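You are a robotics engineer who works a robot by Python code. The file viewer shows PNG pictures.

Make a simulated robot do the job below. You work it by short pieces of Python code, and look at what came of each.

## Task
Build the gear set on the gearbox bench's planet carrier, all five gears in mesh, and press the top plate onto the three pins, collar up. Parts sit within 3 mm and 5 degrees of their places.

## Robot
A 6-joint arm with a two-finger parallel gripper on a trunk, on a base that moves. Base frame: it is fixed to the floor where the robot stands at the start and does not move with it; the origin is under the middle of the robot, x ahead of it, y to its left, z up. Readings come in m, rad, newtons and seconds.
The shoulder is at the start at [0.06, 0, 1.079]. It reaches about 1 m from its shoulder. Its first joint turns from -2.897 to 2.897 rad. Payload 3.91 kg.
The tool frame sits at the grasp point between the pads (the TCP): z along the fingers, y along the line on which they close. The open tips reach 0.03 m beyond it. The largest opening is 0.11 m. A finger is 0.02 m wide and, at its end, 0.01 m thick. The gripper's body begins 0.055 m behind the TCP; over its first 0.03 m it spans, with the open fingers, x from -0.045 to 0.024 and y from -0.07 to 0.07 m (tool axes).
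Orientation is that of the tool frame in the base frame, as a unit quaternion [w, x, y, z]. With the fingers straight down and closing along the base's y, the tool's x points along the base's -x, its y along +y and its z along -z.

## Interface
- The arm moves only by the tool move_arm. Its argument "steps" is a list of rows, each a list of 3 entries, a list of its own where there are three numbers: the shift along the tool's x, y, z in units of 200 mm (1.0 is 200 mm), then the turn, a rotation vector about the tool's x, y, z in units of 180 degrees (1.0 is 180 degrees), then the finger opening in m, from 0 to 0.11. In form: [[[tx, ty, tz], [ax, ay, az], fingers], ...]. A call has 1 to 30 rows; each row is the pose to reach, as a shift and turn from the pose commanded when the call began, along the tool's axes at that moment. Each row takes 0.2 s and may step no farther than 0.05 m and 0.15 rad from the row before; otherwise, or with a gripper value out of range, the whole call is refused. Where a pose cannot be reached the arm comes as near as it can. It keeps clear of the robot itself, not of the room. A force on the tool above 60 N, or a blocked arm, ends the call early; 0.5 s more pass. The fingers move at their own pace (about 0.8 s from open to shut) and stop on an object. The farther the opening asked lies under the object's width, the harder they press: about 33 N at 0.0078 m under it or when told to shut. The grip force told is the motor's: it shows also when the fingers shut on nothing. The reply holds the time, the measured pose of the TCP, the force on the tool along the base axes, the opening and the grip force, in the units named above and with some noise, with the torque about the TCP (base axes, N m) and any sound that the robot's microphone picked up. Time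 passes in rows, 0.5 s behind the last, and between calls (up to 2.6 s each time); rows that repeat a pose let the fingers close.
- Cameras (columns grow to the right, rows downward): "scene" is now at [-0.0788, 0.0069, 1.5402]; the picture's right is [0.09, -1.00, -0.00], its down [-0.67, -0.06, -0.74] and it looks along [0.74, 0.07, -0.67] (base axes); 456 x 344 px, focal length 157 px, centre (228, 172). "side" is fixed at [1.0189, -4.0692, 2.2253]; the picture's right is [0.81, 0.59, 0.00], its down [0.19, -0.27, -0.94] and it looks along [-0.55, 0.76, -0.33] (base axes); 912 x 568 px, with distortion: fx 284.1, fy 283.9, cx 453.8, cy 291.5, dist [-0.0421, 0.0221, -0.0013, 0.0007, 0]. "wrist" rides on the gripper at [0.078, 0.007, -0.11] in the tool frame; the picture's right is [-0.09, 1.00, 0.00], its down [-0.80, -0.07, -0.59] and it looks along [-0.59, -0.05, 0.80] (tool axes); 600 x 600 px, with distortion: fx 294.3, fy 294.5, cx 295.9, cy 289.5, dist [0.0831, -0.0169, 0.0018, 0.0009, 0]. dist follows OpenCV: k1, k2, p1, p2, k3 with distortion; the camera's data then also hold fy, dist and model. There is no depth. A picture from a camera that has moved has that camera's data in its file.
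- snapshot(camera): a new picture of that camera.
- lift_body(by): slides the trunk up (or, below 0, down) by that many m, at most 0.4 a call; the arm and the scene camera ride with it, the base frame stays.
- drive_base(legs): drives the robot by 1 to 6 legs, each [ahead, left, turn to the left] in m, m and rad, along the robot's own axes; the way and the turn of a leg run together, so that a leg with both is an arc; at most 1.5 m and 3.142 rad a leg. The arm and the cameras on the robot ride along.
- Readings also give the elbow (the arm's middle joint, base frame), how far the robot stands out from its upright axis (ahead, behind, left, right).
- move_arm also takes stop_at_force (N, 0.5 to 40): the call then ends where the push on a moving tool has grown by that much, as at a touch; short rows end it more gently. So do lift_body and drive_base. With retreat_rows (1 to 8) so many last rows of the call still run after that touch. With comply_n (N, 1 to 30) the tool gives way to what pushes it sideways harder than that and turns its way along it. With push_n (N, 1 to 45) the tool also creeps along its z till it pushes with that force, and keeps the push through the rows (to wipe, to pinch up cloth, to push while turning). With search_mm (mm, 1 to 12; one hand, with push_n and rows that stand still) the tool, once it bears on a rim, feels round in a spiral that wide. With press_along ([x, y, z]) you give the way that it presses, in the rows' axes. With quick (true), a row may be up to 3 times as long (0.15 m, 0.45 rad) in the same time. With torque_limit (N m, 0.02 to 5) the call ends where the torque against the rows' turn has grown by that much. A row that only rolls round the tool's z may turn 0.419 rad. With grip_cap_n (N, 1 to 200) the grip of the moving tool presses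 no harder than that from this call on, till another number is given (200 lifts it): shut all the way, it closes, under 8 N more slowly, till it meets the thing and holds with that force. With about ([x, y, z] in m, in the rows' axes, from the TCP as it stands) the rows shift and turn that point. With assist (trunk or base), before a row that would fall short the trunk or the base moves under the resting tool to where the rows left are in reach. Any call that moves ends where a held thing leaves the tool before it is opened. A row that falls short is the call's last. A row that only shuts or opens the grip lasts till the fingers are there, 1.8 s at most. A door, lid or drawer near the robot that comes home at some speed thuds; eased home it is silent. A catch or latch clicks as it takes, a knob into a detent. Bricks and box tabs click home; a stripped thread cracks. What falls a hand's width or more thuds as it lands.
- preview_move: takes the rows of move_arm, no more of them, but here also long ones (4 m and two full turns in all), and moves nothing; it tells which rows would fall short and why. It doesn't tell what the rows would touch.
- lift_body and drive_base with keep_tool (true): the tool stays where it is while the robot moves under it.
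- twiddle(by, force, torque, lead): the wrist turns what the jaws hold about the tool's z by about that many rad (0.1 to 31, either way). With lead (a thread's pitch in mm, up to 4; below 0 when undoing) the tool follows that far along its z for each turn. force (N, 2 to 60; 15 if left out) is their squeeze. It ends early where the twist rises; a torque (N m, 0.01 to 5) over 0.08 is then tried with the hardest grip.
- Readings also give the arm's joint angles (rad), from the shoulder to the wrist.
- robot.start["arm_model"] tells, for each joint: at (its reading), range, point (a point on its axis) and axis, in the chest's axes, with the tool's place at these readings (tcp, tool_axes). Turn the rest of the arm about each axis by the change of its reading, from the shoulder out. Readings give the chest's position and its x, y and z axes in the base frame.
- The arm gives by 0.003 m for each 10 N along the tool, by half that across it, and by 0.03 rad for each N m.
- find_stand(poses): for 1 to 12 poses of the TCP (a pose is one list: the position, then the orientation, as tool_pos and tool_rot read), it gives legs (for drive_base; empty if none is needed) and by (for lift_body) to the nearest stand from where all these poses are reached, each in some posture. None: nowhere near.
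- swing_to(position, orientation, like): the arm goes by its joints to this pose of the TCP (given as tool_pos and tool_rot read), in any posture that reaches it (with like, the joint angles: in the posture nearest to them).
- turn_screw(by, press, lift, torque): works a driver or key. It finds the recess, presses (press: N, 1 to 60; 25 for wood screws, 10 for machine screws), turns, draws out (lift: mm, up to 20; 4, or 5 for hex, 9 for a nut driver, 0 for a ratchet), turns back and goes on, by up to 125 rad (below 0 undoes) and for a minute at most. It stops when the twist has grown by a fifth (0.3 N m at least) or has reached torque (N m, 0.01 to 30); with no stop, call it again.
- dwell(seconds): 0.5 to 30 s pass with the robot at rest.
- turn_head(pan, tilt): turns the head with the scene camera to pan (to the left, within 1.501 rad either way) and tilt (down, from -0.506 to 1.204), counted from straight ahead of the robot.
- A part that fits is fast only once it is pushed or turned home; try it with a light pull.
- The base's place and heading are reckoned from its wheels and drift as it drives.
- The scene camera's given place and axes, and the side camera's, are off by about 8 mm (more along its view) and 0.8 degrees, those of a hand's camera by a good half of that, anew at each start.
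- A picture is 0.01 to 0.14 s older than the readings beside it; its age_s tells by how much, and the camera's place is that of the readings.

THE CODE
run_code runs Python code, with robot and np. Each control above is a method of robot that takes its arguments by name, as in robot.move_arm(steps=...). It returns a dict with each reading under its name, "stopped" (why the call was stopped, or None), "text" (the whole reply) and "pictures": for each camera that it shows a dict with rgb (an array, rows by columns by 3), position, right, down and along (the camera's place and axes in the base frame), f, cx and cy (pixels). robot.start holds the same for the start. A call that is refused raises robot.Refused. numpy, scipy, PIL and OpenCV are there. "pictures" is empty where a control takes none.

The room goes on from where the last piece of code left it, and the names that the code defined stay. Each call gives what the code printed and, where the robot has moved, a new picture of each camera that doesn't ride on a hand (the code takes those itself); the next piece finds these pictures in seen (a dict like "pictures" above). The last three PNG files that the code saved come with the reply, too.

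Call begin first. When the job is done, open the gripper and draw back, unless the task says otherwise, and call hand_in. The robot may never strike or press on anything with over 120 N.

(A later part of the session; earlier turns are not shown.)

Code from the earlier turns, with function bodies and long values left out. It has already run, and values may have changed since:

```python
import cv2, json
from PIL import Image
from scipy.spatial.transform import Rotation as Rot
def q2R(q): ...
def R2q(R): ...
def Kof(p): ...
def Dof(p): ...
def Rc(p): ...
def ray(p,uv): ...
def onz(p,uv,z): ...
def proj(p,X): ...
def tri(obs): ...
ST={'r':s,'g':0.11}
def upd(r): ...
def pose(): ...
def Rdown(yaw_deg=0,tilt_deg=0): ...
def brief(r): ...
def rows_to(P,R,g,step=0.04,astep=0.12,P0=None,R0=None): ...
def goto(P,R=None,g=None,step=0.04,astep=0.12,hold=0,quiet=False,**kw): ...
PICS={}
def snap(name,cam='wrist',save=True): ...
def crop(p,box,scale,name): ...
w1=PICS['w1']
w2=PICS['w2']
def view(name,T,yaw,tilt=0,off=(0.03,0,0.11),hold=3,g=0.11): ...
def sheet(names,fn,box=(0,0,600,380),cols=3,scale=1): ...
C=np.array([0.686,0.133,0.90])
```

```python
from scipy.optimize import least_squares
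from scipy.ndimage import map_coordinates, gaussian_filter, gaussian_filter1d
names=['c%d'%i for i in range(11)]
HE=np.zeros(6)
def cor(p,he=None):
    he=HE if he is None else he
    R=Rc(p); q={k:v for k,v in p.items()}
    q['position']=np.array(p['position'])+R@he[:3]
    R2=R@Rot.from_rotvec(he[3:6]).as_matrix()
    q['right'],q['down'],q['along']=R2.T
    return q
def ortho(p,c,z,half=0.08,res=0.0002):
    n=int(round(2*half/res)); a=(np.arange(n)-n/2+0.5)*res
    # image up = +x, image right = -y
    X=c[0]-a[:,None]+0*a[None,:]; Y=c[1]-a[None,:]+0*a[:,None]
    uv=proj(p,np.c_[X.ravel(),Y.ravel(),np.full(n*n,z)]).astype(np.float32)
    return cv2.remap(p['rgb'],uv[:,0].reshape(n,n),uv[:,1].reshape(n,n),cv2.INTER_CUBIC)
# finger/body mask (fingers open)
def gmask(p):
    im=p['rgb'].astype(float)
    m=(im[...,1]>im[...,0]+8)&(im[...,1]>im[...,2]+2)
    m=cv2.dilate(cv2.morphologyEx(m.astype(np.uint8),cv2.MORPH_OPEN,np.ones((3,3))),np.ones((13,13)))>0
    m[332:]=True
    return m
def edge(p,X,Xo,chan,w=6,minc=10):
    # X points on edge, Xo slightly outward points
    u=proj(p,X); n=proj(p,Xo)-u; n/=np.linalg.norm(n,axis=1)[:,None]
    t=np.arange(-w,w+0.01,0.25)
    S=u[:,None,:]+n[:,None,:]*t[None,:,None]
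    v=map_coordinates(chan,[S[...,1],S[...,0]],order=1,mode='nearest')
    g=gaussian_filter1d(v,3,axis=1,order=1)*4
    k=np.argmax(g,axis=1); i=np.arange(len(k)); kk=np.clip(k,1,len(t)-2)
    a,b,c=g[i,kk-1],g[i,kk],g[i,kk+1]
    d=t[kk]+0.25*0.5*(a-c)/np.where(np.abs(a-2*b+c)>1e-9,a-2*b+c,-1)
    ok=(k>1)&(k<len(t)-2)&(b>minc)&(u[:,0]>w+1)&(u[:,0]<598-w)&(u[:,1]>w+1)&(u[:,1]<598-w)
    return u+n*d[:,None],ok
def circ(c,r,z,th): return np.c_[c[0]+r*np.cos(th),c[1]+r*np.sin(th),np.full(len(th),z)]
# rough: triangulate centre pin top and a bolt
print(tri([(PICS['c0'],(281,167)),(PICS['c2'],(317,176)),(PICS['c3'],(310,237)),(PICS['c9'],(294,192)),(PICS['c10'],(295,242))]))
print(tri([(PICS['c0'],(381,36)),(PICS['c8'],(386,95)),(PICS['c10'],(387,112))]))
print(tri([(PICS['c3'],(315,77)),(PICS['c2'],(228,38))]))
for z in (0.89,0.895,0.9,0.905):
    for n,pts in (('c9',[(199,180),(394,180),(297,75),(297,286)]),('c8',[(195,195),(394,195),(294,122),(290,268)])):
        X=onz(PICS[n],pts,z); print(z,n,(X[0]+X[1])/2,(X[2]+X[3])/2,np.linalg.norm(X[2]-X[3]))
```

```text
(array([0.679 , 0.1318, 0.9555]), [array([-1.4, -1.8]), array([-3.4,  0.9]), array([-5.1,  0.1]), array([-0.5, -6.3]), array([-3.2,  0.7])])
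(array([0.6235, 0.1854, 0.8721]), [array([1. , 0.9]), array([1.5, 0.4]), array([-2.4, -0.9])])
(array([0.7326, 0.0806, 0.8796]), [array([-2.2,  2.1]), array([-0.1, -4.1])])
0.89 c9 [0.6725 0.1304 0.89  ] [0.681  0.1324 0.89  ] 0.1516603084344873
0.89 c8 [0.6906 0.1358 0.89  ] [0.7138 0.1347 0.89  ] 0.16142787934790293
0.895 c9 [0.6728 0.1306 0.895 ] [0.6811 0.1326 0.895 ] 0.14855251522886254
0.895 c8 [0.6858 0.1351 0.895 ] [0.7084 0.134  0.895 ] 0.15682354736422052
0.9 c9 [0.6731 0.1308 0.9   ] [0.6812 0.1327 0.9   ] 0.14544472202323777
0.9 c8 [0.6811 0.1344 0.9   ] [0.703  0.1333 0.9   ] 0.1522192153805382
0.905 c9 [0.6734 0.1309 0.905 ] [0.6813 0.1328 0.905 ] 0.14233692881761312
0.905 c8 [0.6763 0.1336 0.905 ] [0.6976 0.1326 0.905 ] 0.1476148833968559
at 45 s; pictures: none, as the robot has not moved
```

```python
def satchan(p):
    im=gaussian_filter(p['rgb'].astype(float),(0.6,0.6,0))
    # distance from the (warm) grey of the metal
    r,g,b=im[...,0],im[...,1],im[...,2]
    return np.abs((r-b)/(r+b+10)-0.085)*300
def bolt_centroid(p,X):
    u=proj(p,X)[0]
    if not(15<u[0]<585 and 15<u[1]<330): return None
    ch=satchan(p); m=(ch<40).astype(np.uint8)
    n,lab,st,ce=cv2.connectedComponentsWithStats(m)
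    best=None
    for i in range(1,n):
        if 60<st[i,4]<700 and np.linalg.norm(ce[i]-u)<10 and st[i,4]/(st[i,2]*st[i,3])>0.6: best=ce[i]
    return best
x=np.r_[np.zeros(6),0.679,0.132,0.915,0.068]
B=np.array([[0.6235,0.1854,0.872],[0.646,0.062,0.872],[0.735,0.08,0.872],[0.715,0.2,0.872]])
B0=np.array([0.6235,0.1854])-x[6:8]
B=np.array([np.r_[x[6:8]+Rot.from_euler('z',90*i,degrees=True).as_matrix()[:2,:2]@B0,0.872] for i in range(4)])
for it in range(4):
    obs=[];bobs=[]
    for n in names:
        p=cor(PICS[n],x[:6]); th=np.radians(np.arange(0,360,3.))
        X=circ(x[6:8],x[9],x[8],th); Xo=circ(x[6:8],x[9]+0.001,x[8],th)
        far=((p['position'][:2]-X[:,:2])*np.c_[np.cos(th),np.sin(th)]).sum(1)<-0.005
        u,ok=edge(p,X,Xo,satchan(p),w=10 if it==0 else 5,minc=6)
        gm=gmask(p); ui=np.clip(u.round().astype(int),0,599)
        ok&=far&~gm[ui[:,1],ui[:,0]]
        obs.append((n,u[ok]))
        for j in range(4):
            c=bolt_centroid(p,B[j])
            if c is not None: bobs.append((n,j,c))
    def res(v,det=False):
        out=[]
        for n,u in obs:
            p=cor(PICS[n],v[:6]); X=onz(p,u,v[8]); out.append((np.linalg.norm(X[:,:2]-v[6:8],axis=1)-v[9])*1000)
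        for n,j,c in bobs:
            p=cor(PICS[n],v[:6]); X=onz(p,c,v[18]); out.append((X[:2]-v[10+2*j:12+2*j])*1000*2)
        if det: return out
        return np.concatenate(out+[v[:3]/0.005*0.3,v[3:6]/0.01*0.3])
    v0=np.r_[x[:10],B[:,:2].ravel(),B[0,2]]
    f=least_squares(res,v0,loss='soft_l1',f_scale=0.3,x_scale=0.001)
    x=f.x[:10]; B=np.c_[f.x[10:18].reshape(4,2),np.full(4,f.x[18])]
    print(it,x,np.sqrt(np.mean(f.fun**2)),len(bobs))
o=res(f.x,True)
for (n,u),e in zip(obs,o): print(n,len(e),e.mean().round(2),e.std().round(2))
for (n,j,c),e in zip(bobs,o[len(obs):]): print(n,j,(e/2).round(2))
print(B)
J=f.jac; print(np.sqrt(np.diag(np.linalg.inv(J.T@J)))[:10]*0.3)
```

```text
0 [ 0.0011 -0.0058  0.0011 -0.0075 -0.0221  0.0211  0.6783  0.1305  0.9171  0.067 ] 1.0320521021570117 5
1 [ 0.001  -0.0065  0.0002 -0.0109 -0.0222  0.0217  0.6782  0.1304  0.9173  0.067 ] 0.7964958216185863 5
2 [ 0.0011 -0.0066  0.0002 -0.0113 -0.0225  0.0219  0.6782  0.1304  0.9174  0.067 ] 0.7856136074679667 5
3 [ 0.0011 -0.0066  0.0001 -0.0113 -0.0226  0.0221  0.6782  0.1304  0.9174  0.067 ] 0.7858671917476423 5
c0 98 -0.3 0.58
c1 100 -0.11 0.76
c2 105 -0.41 0.67
c3 89 0.61 0.65
c4 95 0.14 0.75
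c5 93 0.57 0.86
c6 91 0.06 0.42
c7 88 0.29 0.81
c8 72 -0.33 0.41
c9 120 0.14 0.94
c10 92 0.15 0.65
c3 2 [0. 0.]
c5 0 [ 0.58 -1.44]
c6 0 [-0.1   0.41]
c8 0 [ 0.04 -0.29]
c10 0 [-0.13  0.42]
[[ 0.6224  0.1838  0.8706]
 [85.0788 20.6162  0.8706]
 [ 0.7342  0.078   0.8706]
 [ 0.7324  0.1875  0.8706]]
Traceback (most recent call last):
  File "code10", line 49, in <module>
    J=f.jac; print(np.sqrt(np.diag(np.linalg.inv(J.T@J)))[:10]*0.3)
                                   ~~~~~~~~~~~~~^^^^^^^
numpy.linalg.LinAlgError: Singular matrix
at 45 s; pictures: none, as the robot has not moved
```

```python
def drawpts(p,sets,box,scale):
    im=np.array(Image.fromarray(p['rgb']).crop(box).resize((int((box[2]-box[0])*scale),int((box[3]-box[1])*scale)),Image.BICUBIC))
    for u,col in sets:
        for a in np.reshape(u,(-1,2)):
            q=((a+0.5-np.array(box[:2]))*scale-0.5)
            if np.all(np.abs(q)<1e4): cv2.circle(im,(int(round(q[0]*16)),int(round(q[1]*16))),16,col,-1,cv2.LINE_AA,4)
    return im
def tile(ims,fn,cols=3):
    ims=list(ims)
    while len(ims)%cols: ims.append(ims[0]*0)
    Image.fromarray(np.vstack([np.hstack(ims[i:i+cols]) for i in range(0,len(ims),cols)])).save(fn)
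ims=[]
for n,u in obs:
    p=cor(PICS[n],x[:6])
    ims.append(drawpts(p,[(u,(255,0,0)),(proj(p,circ(x[6:8],x[9],x[8],np.radians(np.arange(0,360,3.)))),(0,255,0))],(150,20,450,320),2))
tile(ims[:6],'a.png'); tile(ims[6:],'b.png')
```

```text
at 45 s; pictures: a.png, b.png
```

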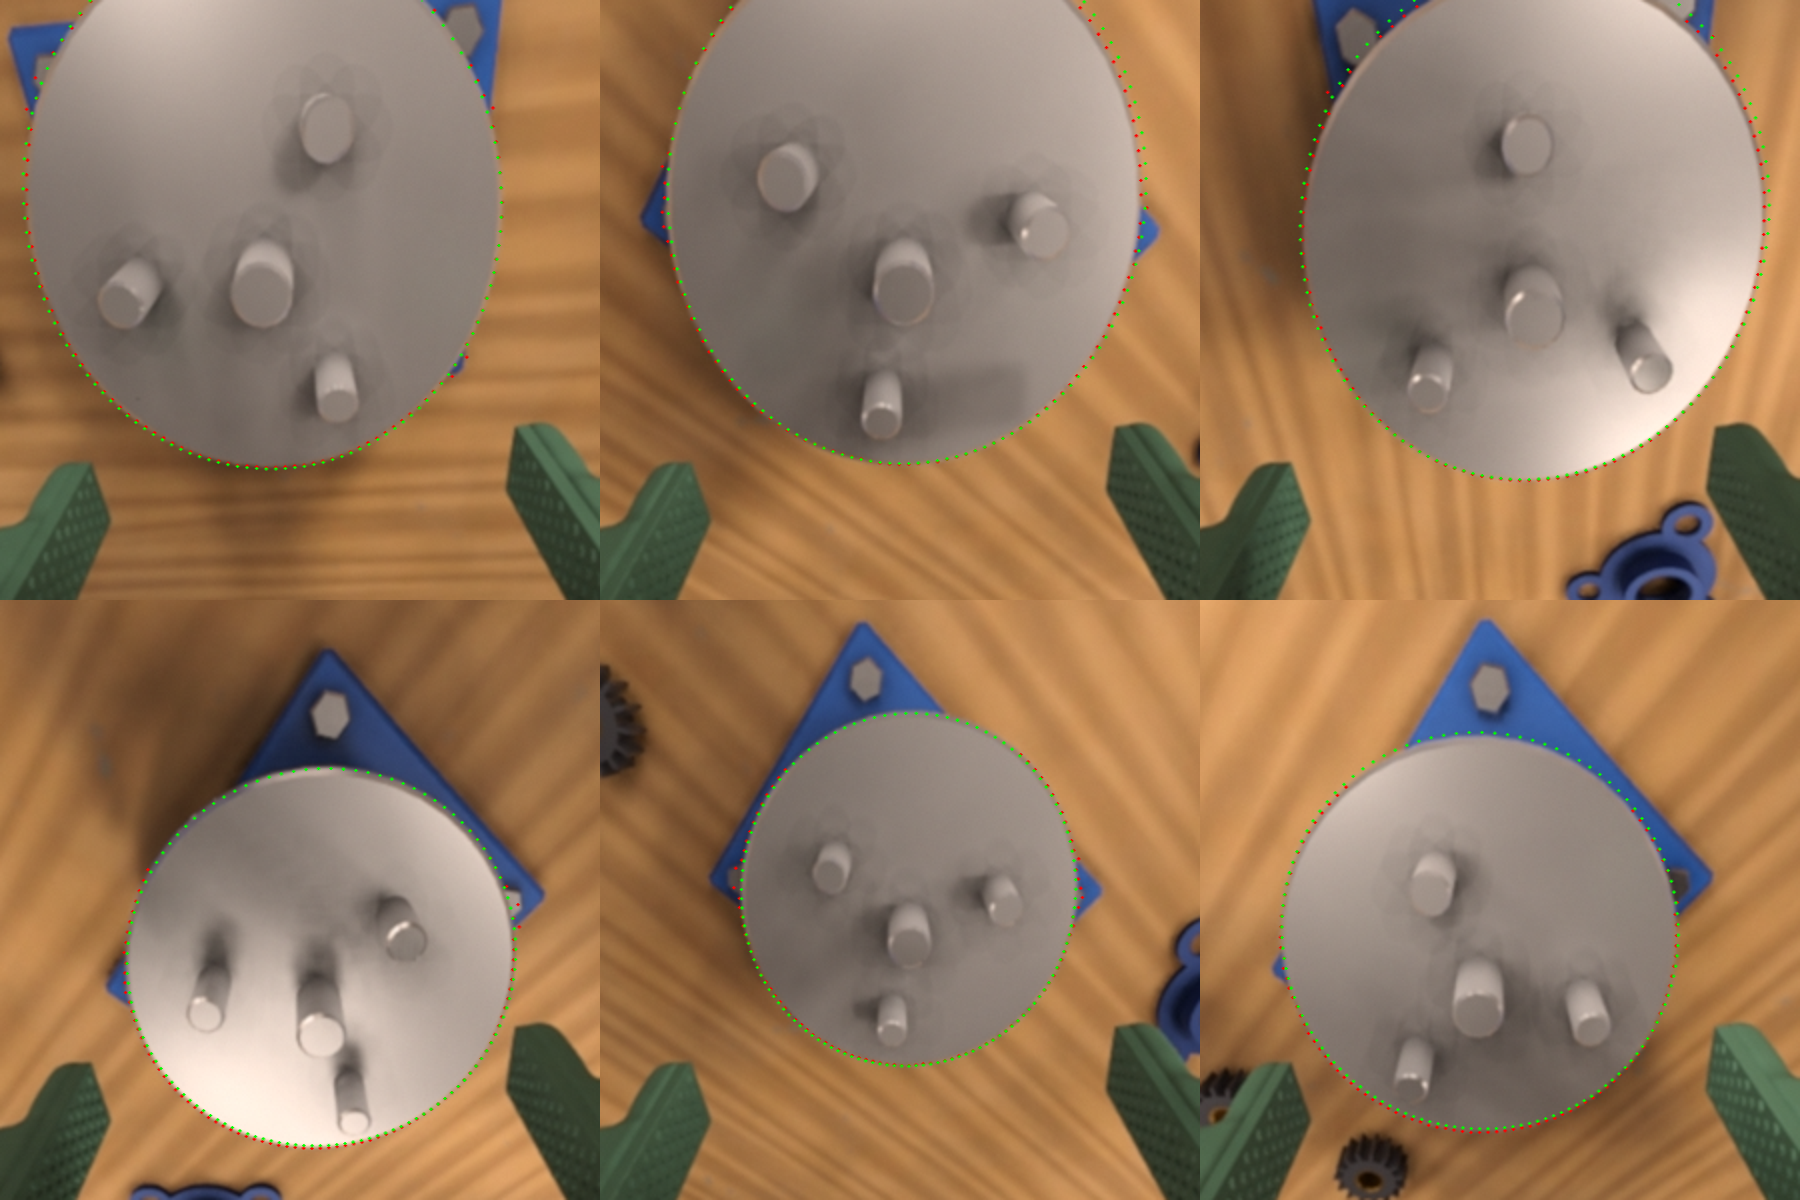

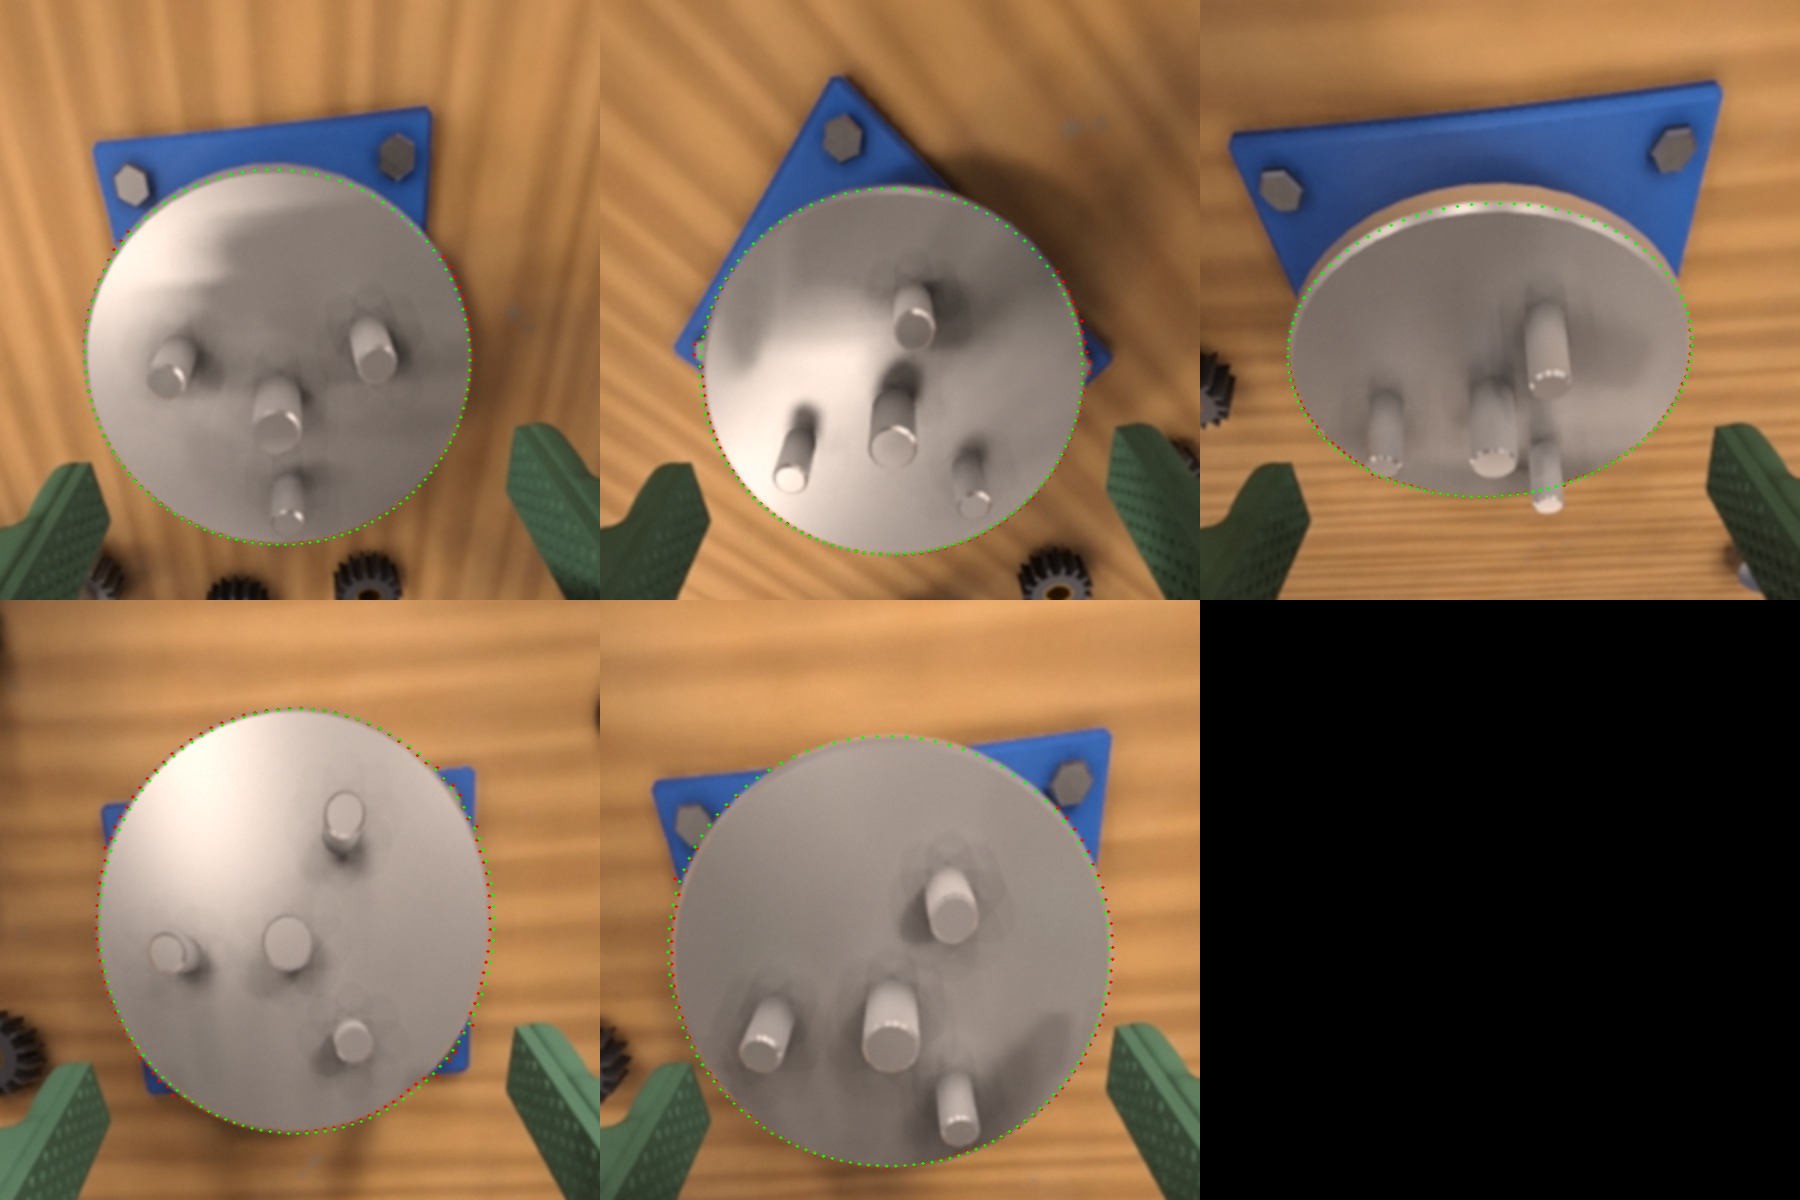

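```python
def rel(d=(0,0,0),rz=0,g=None,n=1,hold=1,**kw):
    # d in tool axes (m), rz deg about tool z
    if g is None: g=ST['g']
    ST['g']=g
    rows=[[(np.array(d)*i/n/0.2).tolist(),[0,0,rz*i/n/180],g] for i in range(1,n+1)]
    rows+= [rows[-1]]*hold
    return upd(robot.move_arm(steps=rows,**kw))
p0=snap('s0',save=False); R0=p0['tR']
seq=[(0,0,-0.01),(0,0,-0.01),(0.01,0,0),(0.01,0,0),(0,0.01,0),(0,0.01,0),(-0.02,-0.02,0),(0,0,0.02),(0.001,0,0),(0.001,0,0),(-0.001,0,0),(-0.001,0,0)]
tot=np.zeros(3)
for i,d in enumerate(seq):
    r=rel(d,hold=3); tot+=d; p=snap('s%d'%(i+1),save=False)
    print(tot*1000,'tool',(R0.T@(p['tp']-p0['tp'])*1000).round(1),'cam',(R0.T@(p['position']-p0['position'])*1000).round(1),'rot',np.degrees(Rot.from_matrix(Rc(p)@Rc(p0).T).as_rotvec()).round(2),np.degrees(Rot.from_matrix(p['tR']@R0.T).as_rotvec()).round(2))
```

```text
[  0.   0. -10.] tool [-1.6  0.9 -8.1] cam [-0.  -1.4 -8.9] rot [-0.06 -0.09 -0.06] [0. 0. 0.]
[  0.   0. -20.] tool [ -0.1   2.1 -18.4] cam [  0.1  -0.7 -17.8] rot [ 0.03  0.03 -0.07] [0. 0. 0.]
[ 10.   0. -20.] tool [ 10.7   1.7 -19.2] cam [ 10.3  -0.5 -18. ] rot [ 0.01  0.04 -0.11] [0. 0. 0.]
[ 20.   0. -20.] tool [ 18.9   0.1 -17.4] cam [ 19.3  -1.3 -18.7] rot [ 0.05 -0.03 -0.09] [0. 0. 0.]
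[ 20.  10. -20.] tool [ 20.8  11.1 -18.3] cam [ 18.9   8.  -17.1] rot [-0.03 -0.07 -0.07] [0. 0. 0.]
[ 20.  20. -20.] tool [ 20.4  19.7 -18.6] cam [ 20.8  19.3 -18.2] rot [-0.1   0.05 -0.08] [0. 0. 0.]
[  0.   0. -20.] tool [  0.3   1.  -18.9] cam [ -0.2   0.2 -17.6] rot [-0.07  0.01 -0.03] [ 0.11  0.01 -0.  ]
[0. 0. 0.] tool [-0.1  1.2  1.6] cam [-0.3 -0.8  1.8] rot [ 0.02 -0.06 -0.08] [0. 0. 0.]
[1. 0. 0.] tool [-0.2  1.2  1.6] cam [-0.4 -0.8  1.8] rot [ 0.01 -0.05 -0.08] [0. 0. 0.]
[2. 0. 0.] tool [2.5 0.6 1.6] cam [ 3.5 -1.7  1.6] rot [-0.01  0.   -0.02] [0. 0. 0.]
[1. 0. 0.] tool [1.7 1.9 1.3] cam [ 1.4 -1.6  0.8] rot [-0.06  0.06 -0.06] [0. 0. 0.]
[0. 0. 0.] tool [-0.7 -0.2  1.6] cam [-0.9 -1.6  2.4] rot [-0.04  0.01 -0.11] [0. 0. 0.]
at 56 s; pictures: scene, side
```

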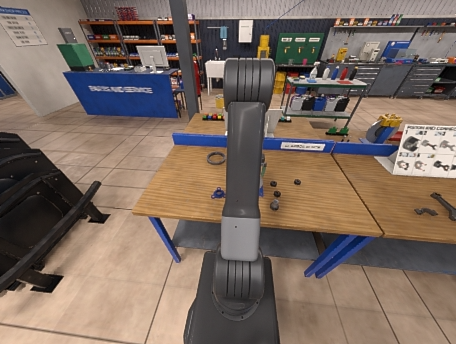

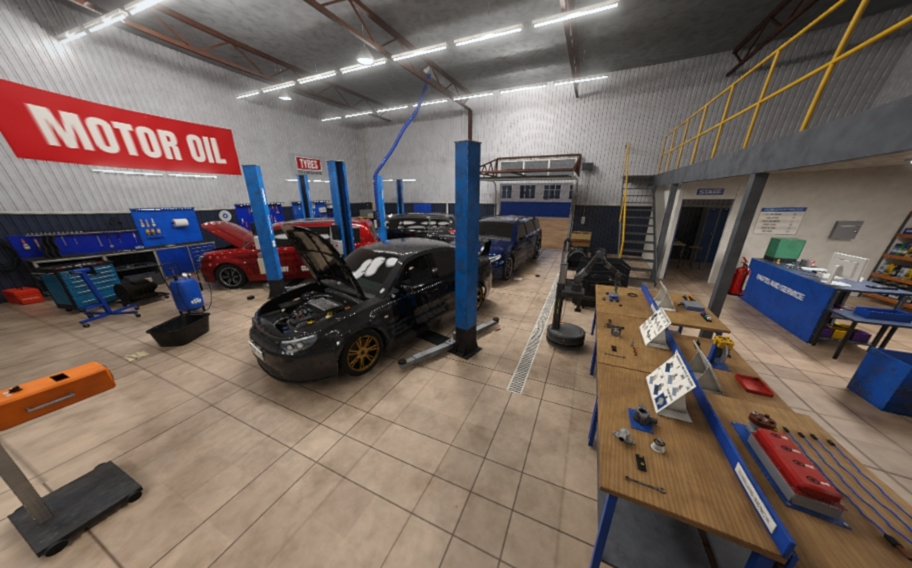

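```python
def gray(p): return cv2.cvtColor(p['rgb'],cv2.COLOR_RGB2GRAY).astype(np.float32)
def shift_on_plane(pa,pb,c,z,half=0.05,res=0.0004):
    a=cv2.cvtColor(ortho(pa,c,z,half,res),cv2.COLOR_RGB2GRAY).astype(np.float32)
    b=cv2.cvtColor(ortho(pb,c,z,half,res),cv2.COLOR_RGB2GRAY).astype(np.float32)
    W=np.eye(2,3,dtype=np.float32)
    cc,W=cv2.findTransformECC(a,b,W,cv2.MOTION_TRANSLATION,(3,100,1e-6),None,5)
    return np.array([-W[1,2],-W[0,2]])*res,cc
tot=np.zeros(3); pa=cor(PICS['s0'],x[:6])
for i,d in enumerate(seq):
    tot+=d; pb=dict(pa); pb['rgb']=PICS['s%d'%(i+1)]['rgb']; pb['position']=pa['position']+R0@tot
    o=[]
    for c,z in (((0.672,-0.021),0.875),((0.742,0.004),0.875),((0.6224,0.1838),0.87)):
        sh,cc=shift_on_plane(pa,pb,c,z,half=0.025 if z>0.871 else 0.012)
        o.append((R0.T@np.r_[-sh,0]*1000)[:2].round(2))
    print(tot*1000,'true minus commanded',o, 'joints')
```

```text
[  0.   0. -10.] true minus commanded [array([-0.7 , -0.03]), array([-0.59, -0.01]), array([-0.78, -0.4 ])] joints
[  0.   0. -20.] true minus commanded [array([-0.3 ,  0.91]), array([-0.1 ,  0.92]), array([-0.22,  0.39])] joints
[ 10.   0. -20.] true minus commanded [array([-0.09,  1.35]), array([0.34, 1.34]), array([1.36, 0.73])] joints
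[ 20.   0. -20.] true minus commanded [array([-1.02,  1.55]), array([-0.77,  1.72]), array([1.88, 0.87])] joints
[ 20.  10. -20.] true minus commanded [array([-0.59,  1.22]), array([-0.2 ,  1.19]), array([4.89, 0.5 ])] joints
[ 20.  20. -20.] true minus commanded [array([-0.11,  0.9 ]), array([0.21, 0.96]), array([2.07, 0.89])] joints
[  0.   0. -20.] true minus commanded [array([0.2 , 0.19]), array([0.31, 0.21]), array([ 0.26, -0.08])] joints
[0. 0. 0.] true minus commanded [array([0.29, 0.65]), array([0.4 , 0.65]), array([0.34, 0.28])] joints
[1. 0. 0.] true minus commanded [array([-0.85,  0.68]), array([-0.74,  0.67]), array([-0.77,  0.24])] joints
[2. 0. 0.] true minus commanded [array([-0.22,  0.47]), array([-0.08,  0.48]), array([0.08, 0.05])] joints
[1. 0. 0.] true minus commanded [array([-0.15,  0.24]), array([-0.11,  0.22]), array([-0.11,  0.02])] joints
[0. 0. 0.] true minus commanded [array([-0.02,  0.65]), array([0.31, 0.62]), array([-0.01, -0.32])] joints
at 56 s; pictures: none, as the robot has not moved
```

```python
HE=np.array([0.0005,-0.003,0.0,-0.005,-0.01,0.01])
goto([0.685,0.133,1.04],Rdown(11),quiet=True)
view('p0',[0.672,-0.021,0.90],11,off=(0.0,0,0.14))
view('p1',[0.672,-0.021,0.875],11,off=(0.0,0,0.10))
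view('p2',[0.742,0.004,0.875],11,off=(0.0,0,0.11))
view('p3',[0.80,-0.131,0.875],11,off=(0.0,0,0.11))
view('p4',[0.80,-0.131,0.875],-40,off=(0.0,0,0.07))
goto([0.78,-0.12,1.0],Rdown(-40),quiet=True)
view('u0',[0.583,-0.014,0.89],-79,off=(0.0,0,0.11))
view('u1',[0.583,-0.014,0.89],11,off=(0.01,0,0.10))
sheet(['p0','p1','p2','p3','p4','u0','u1'],'a.png')
```

```text
p0 [0.6711, -0.0205, 1.0384] [0.286, 0.592, 0.0, 1.487, 0.002, 1.059, -0.29]
p1 [0.6739, -0.0225, 0.975] [0.29, 0.696, 0.0, 1.534, 0.002, 0.916, -0.283]
p2 [0.7425, 0.0058, 0.9848] [0.229, 0.787, 0.0, 1.316, 0.003, 1.038, -0.23]
p3 [0.8004, -0.1306, 0.9848] [0.438, 0.96, 0.0, 0.974, -0.005, 1.206, -0.436]
p4 [0.7994, -0.1314, 0.9462] [0.442, 1.009, 0.0, 0.998, 0.003, 1.133, 0.449]
u0 [0.5816, -0.0161, 1.0011] [0.291, 0.499, 0.0, 1.789, -0.007, 0.855, 1.286]
u1 [0.5936, -0.0109, 0.9885] [0.284, 0.538, 0.0, 1.768, 0.007, 0.836, -0.288]
at 75 s; pictures: scene, side, a.png
```

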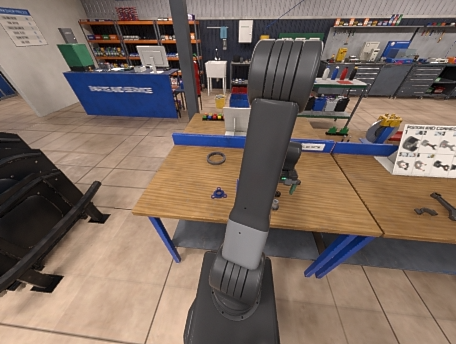

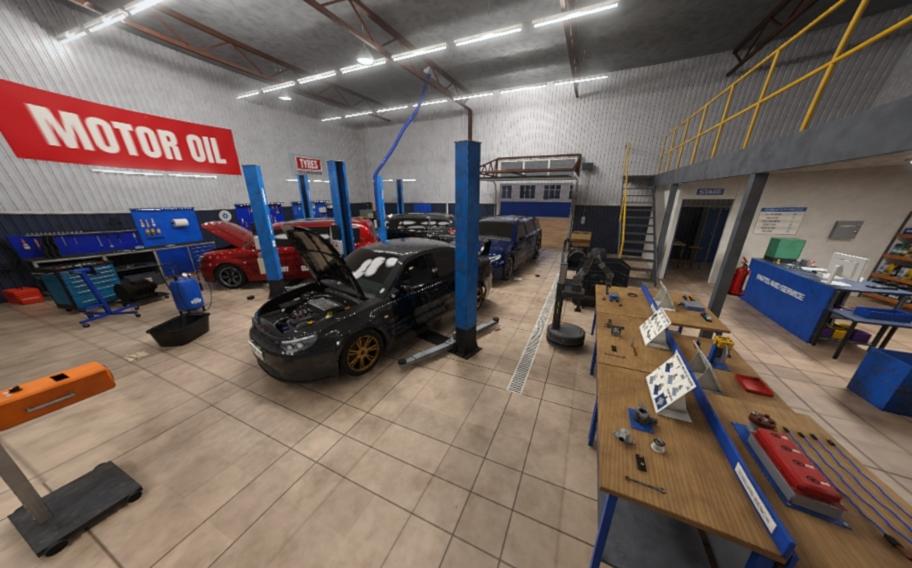

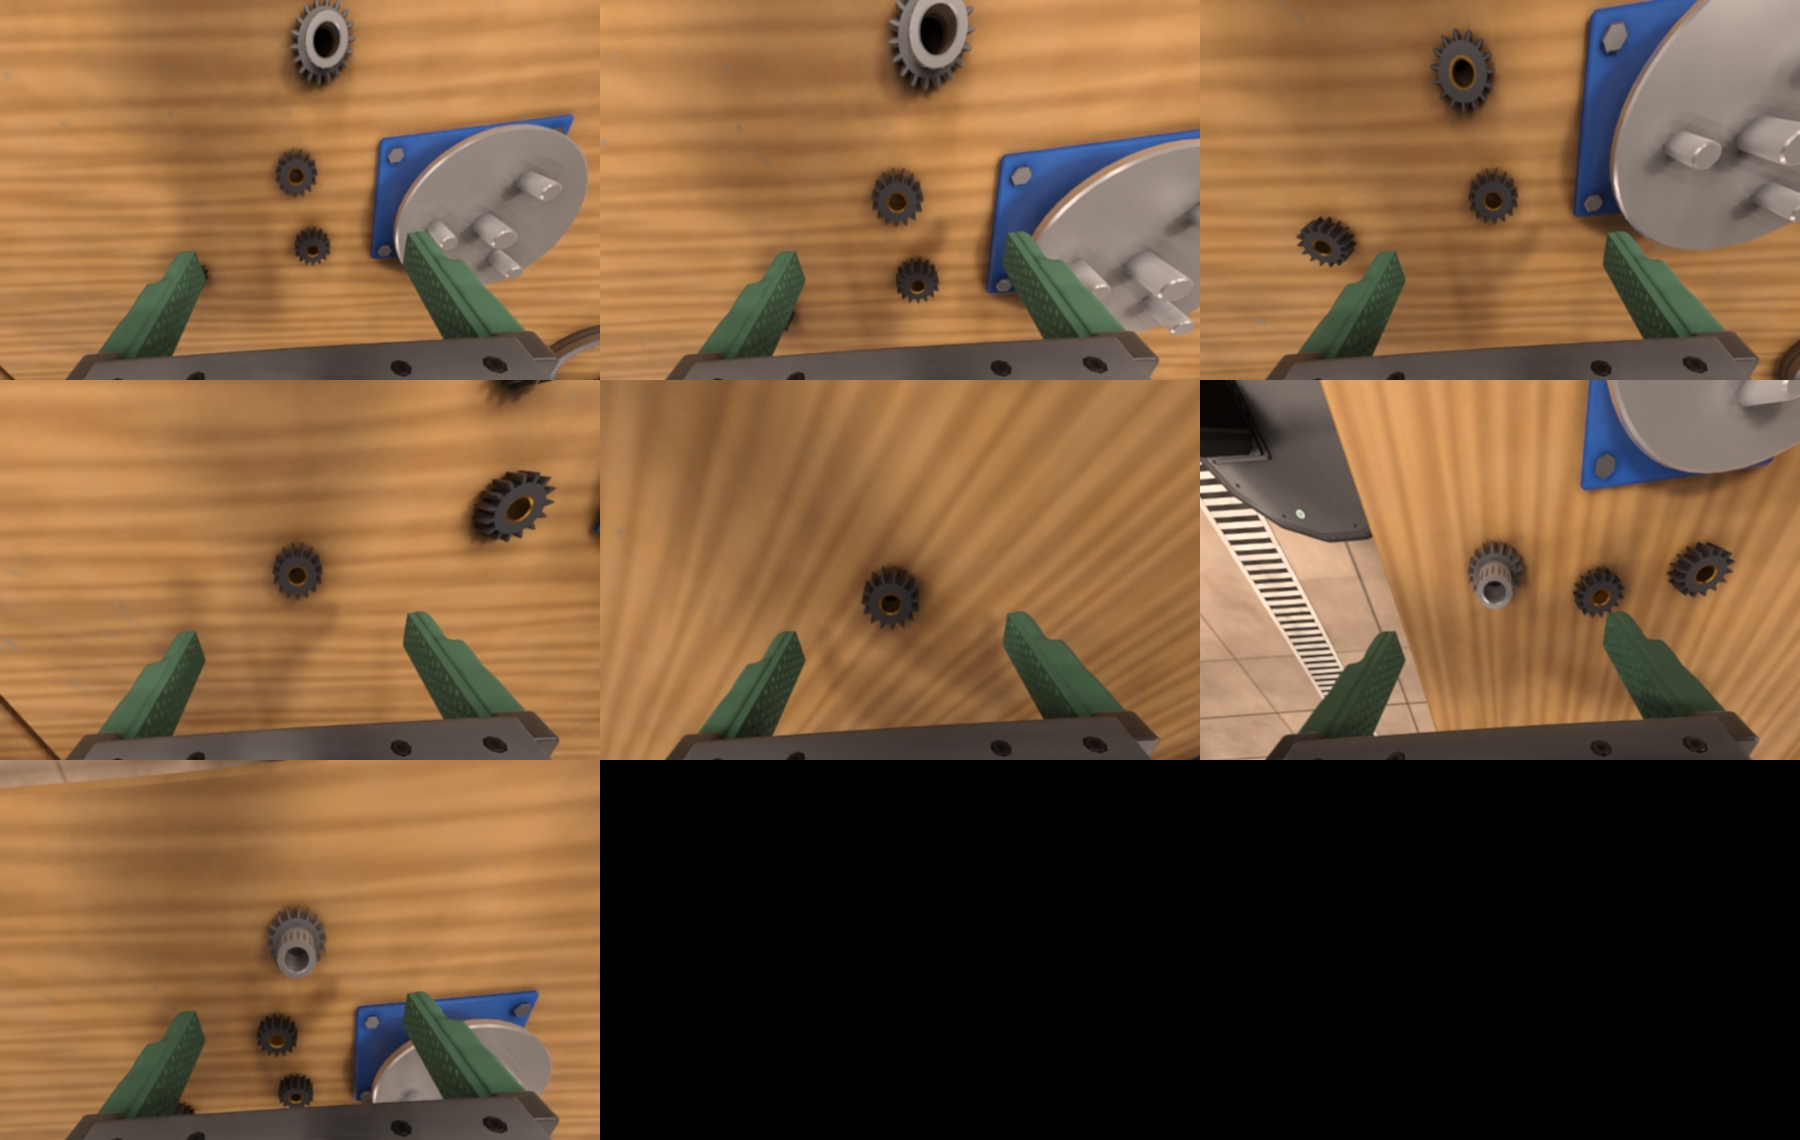

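```python
goto([0.6,0.0,1.04],Rdown(11),quiet=True)
goto([0.585,0.287,1.04],Rdown(11),quiet=True)
view('t0',[0.585,0.287,0.875],11,off=(0.0,0,0.08))
view('t1',[0.585,0.287,0.875],80,off=(0.0,0,0.10))
view('t2',[0.585,0.287,0.875],-50,off=(0.0,0,0.12))
goto([0.6,0.3,1.02],Rdown(20),quiet=True)
print(robot.preview_move(steps=rows_to([0.879,0.412,0.99],Rdown(22),0.11))['text'])
sheet(['t0','t1','t2'],'b.png')
```

```text
t0 [0.586, 0.2887, 0.9553] [-0.421, 0.646, 0.0, 1.717, -0.005, 0.78, 0.426]
t1 [0.5857, 0.2857, 0.9743] [-0.417, 0.602, 0.0, 1.71, -0.003, 0.827, -0.778]
t2 [0.5834, 0.2861, 0.9956] [-0.415, 0.562, 0.0, 1.695, 0.01, 0.881, 1.461]
every row is in reach
at 92 s; pictures: scene, side, b.png
```

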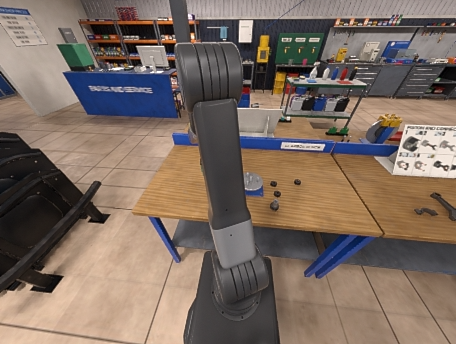

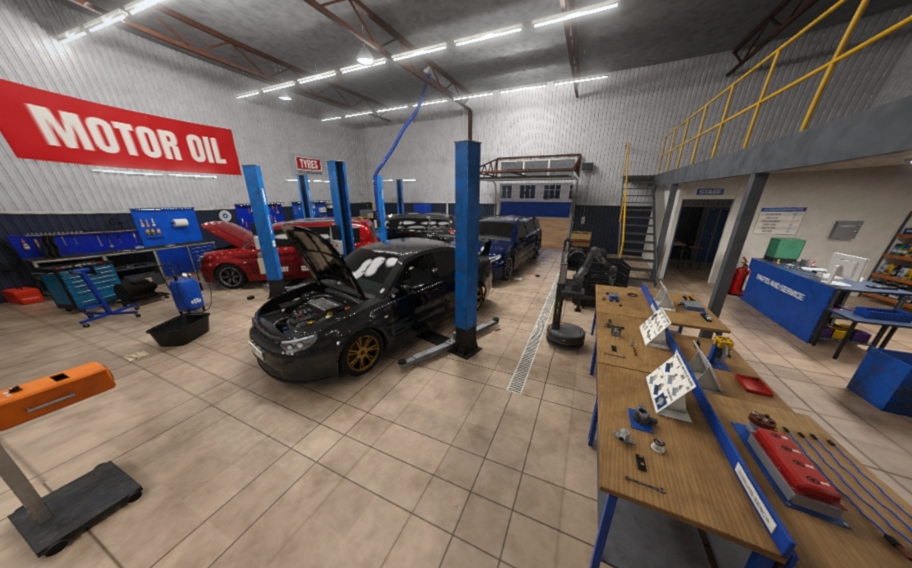

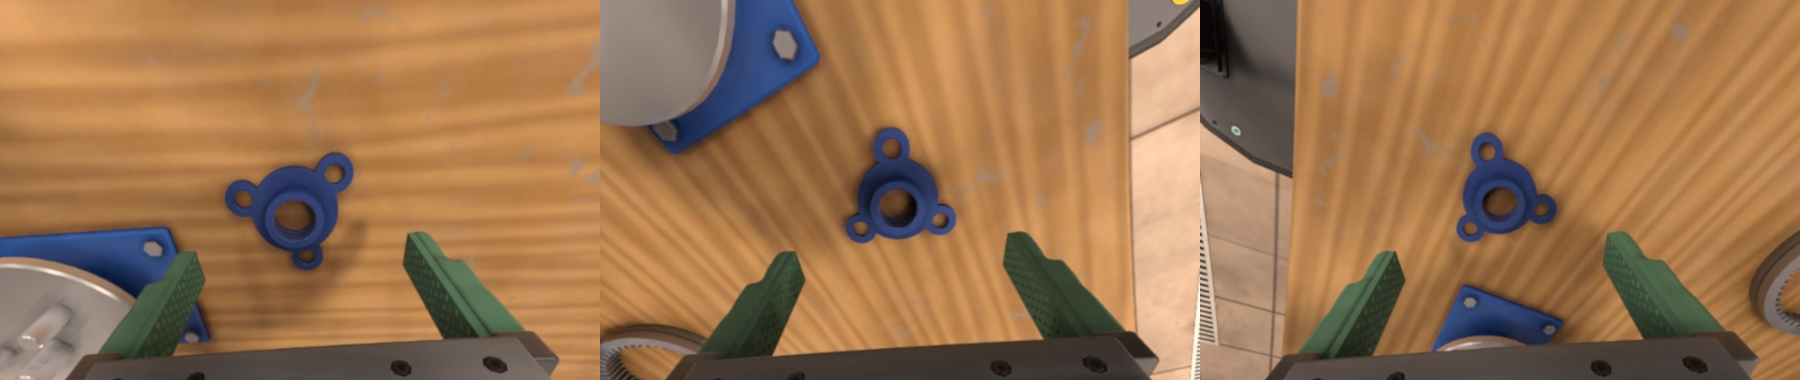

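```python
view('r0',[0.879,0.412,0.875],22,off=(0.0,0,0.10))
view('r1',[0.872,0.408,0.875],100,off=(0.0,0,0.09))
view('r2',[0.872,0.408,0.875],-50,off=(0.0,0,0.09))
view('r3',[0.879,0.412,0.875],22,tilt=-20,off=(0.0,0,0.10))
sheet(['r0','r1','r2','r3'],'a.png',box=(150,50,450,350),cols=2,scale=3)
```

```text
r0 [0.8795, 0.4114, 0.9746] [-0.328, 1.286, 0.0, 0.328, 0.002, 1.529, 0.145]
r1 [0.8703, 0.407, 0.9661] [-0.332, 1.255, 0.0, 0.422, -0.005, 1.463, -1.223]
r2 [0.8732, 0.4078, 0.9637] [-0.328, 1.262, 0.0, 0.41, 0.003, 1.466, 1.393]
r3 [0.8456, 0.4007, 0.97] [-0.354, 1.012, 0.0, 0.972, -0.077, 0.808, 0.206]
at 107 s; pictures: scene, side, a.png
```

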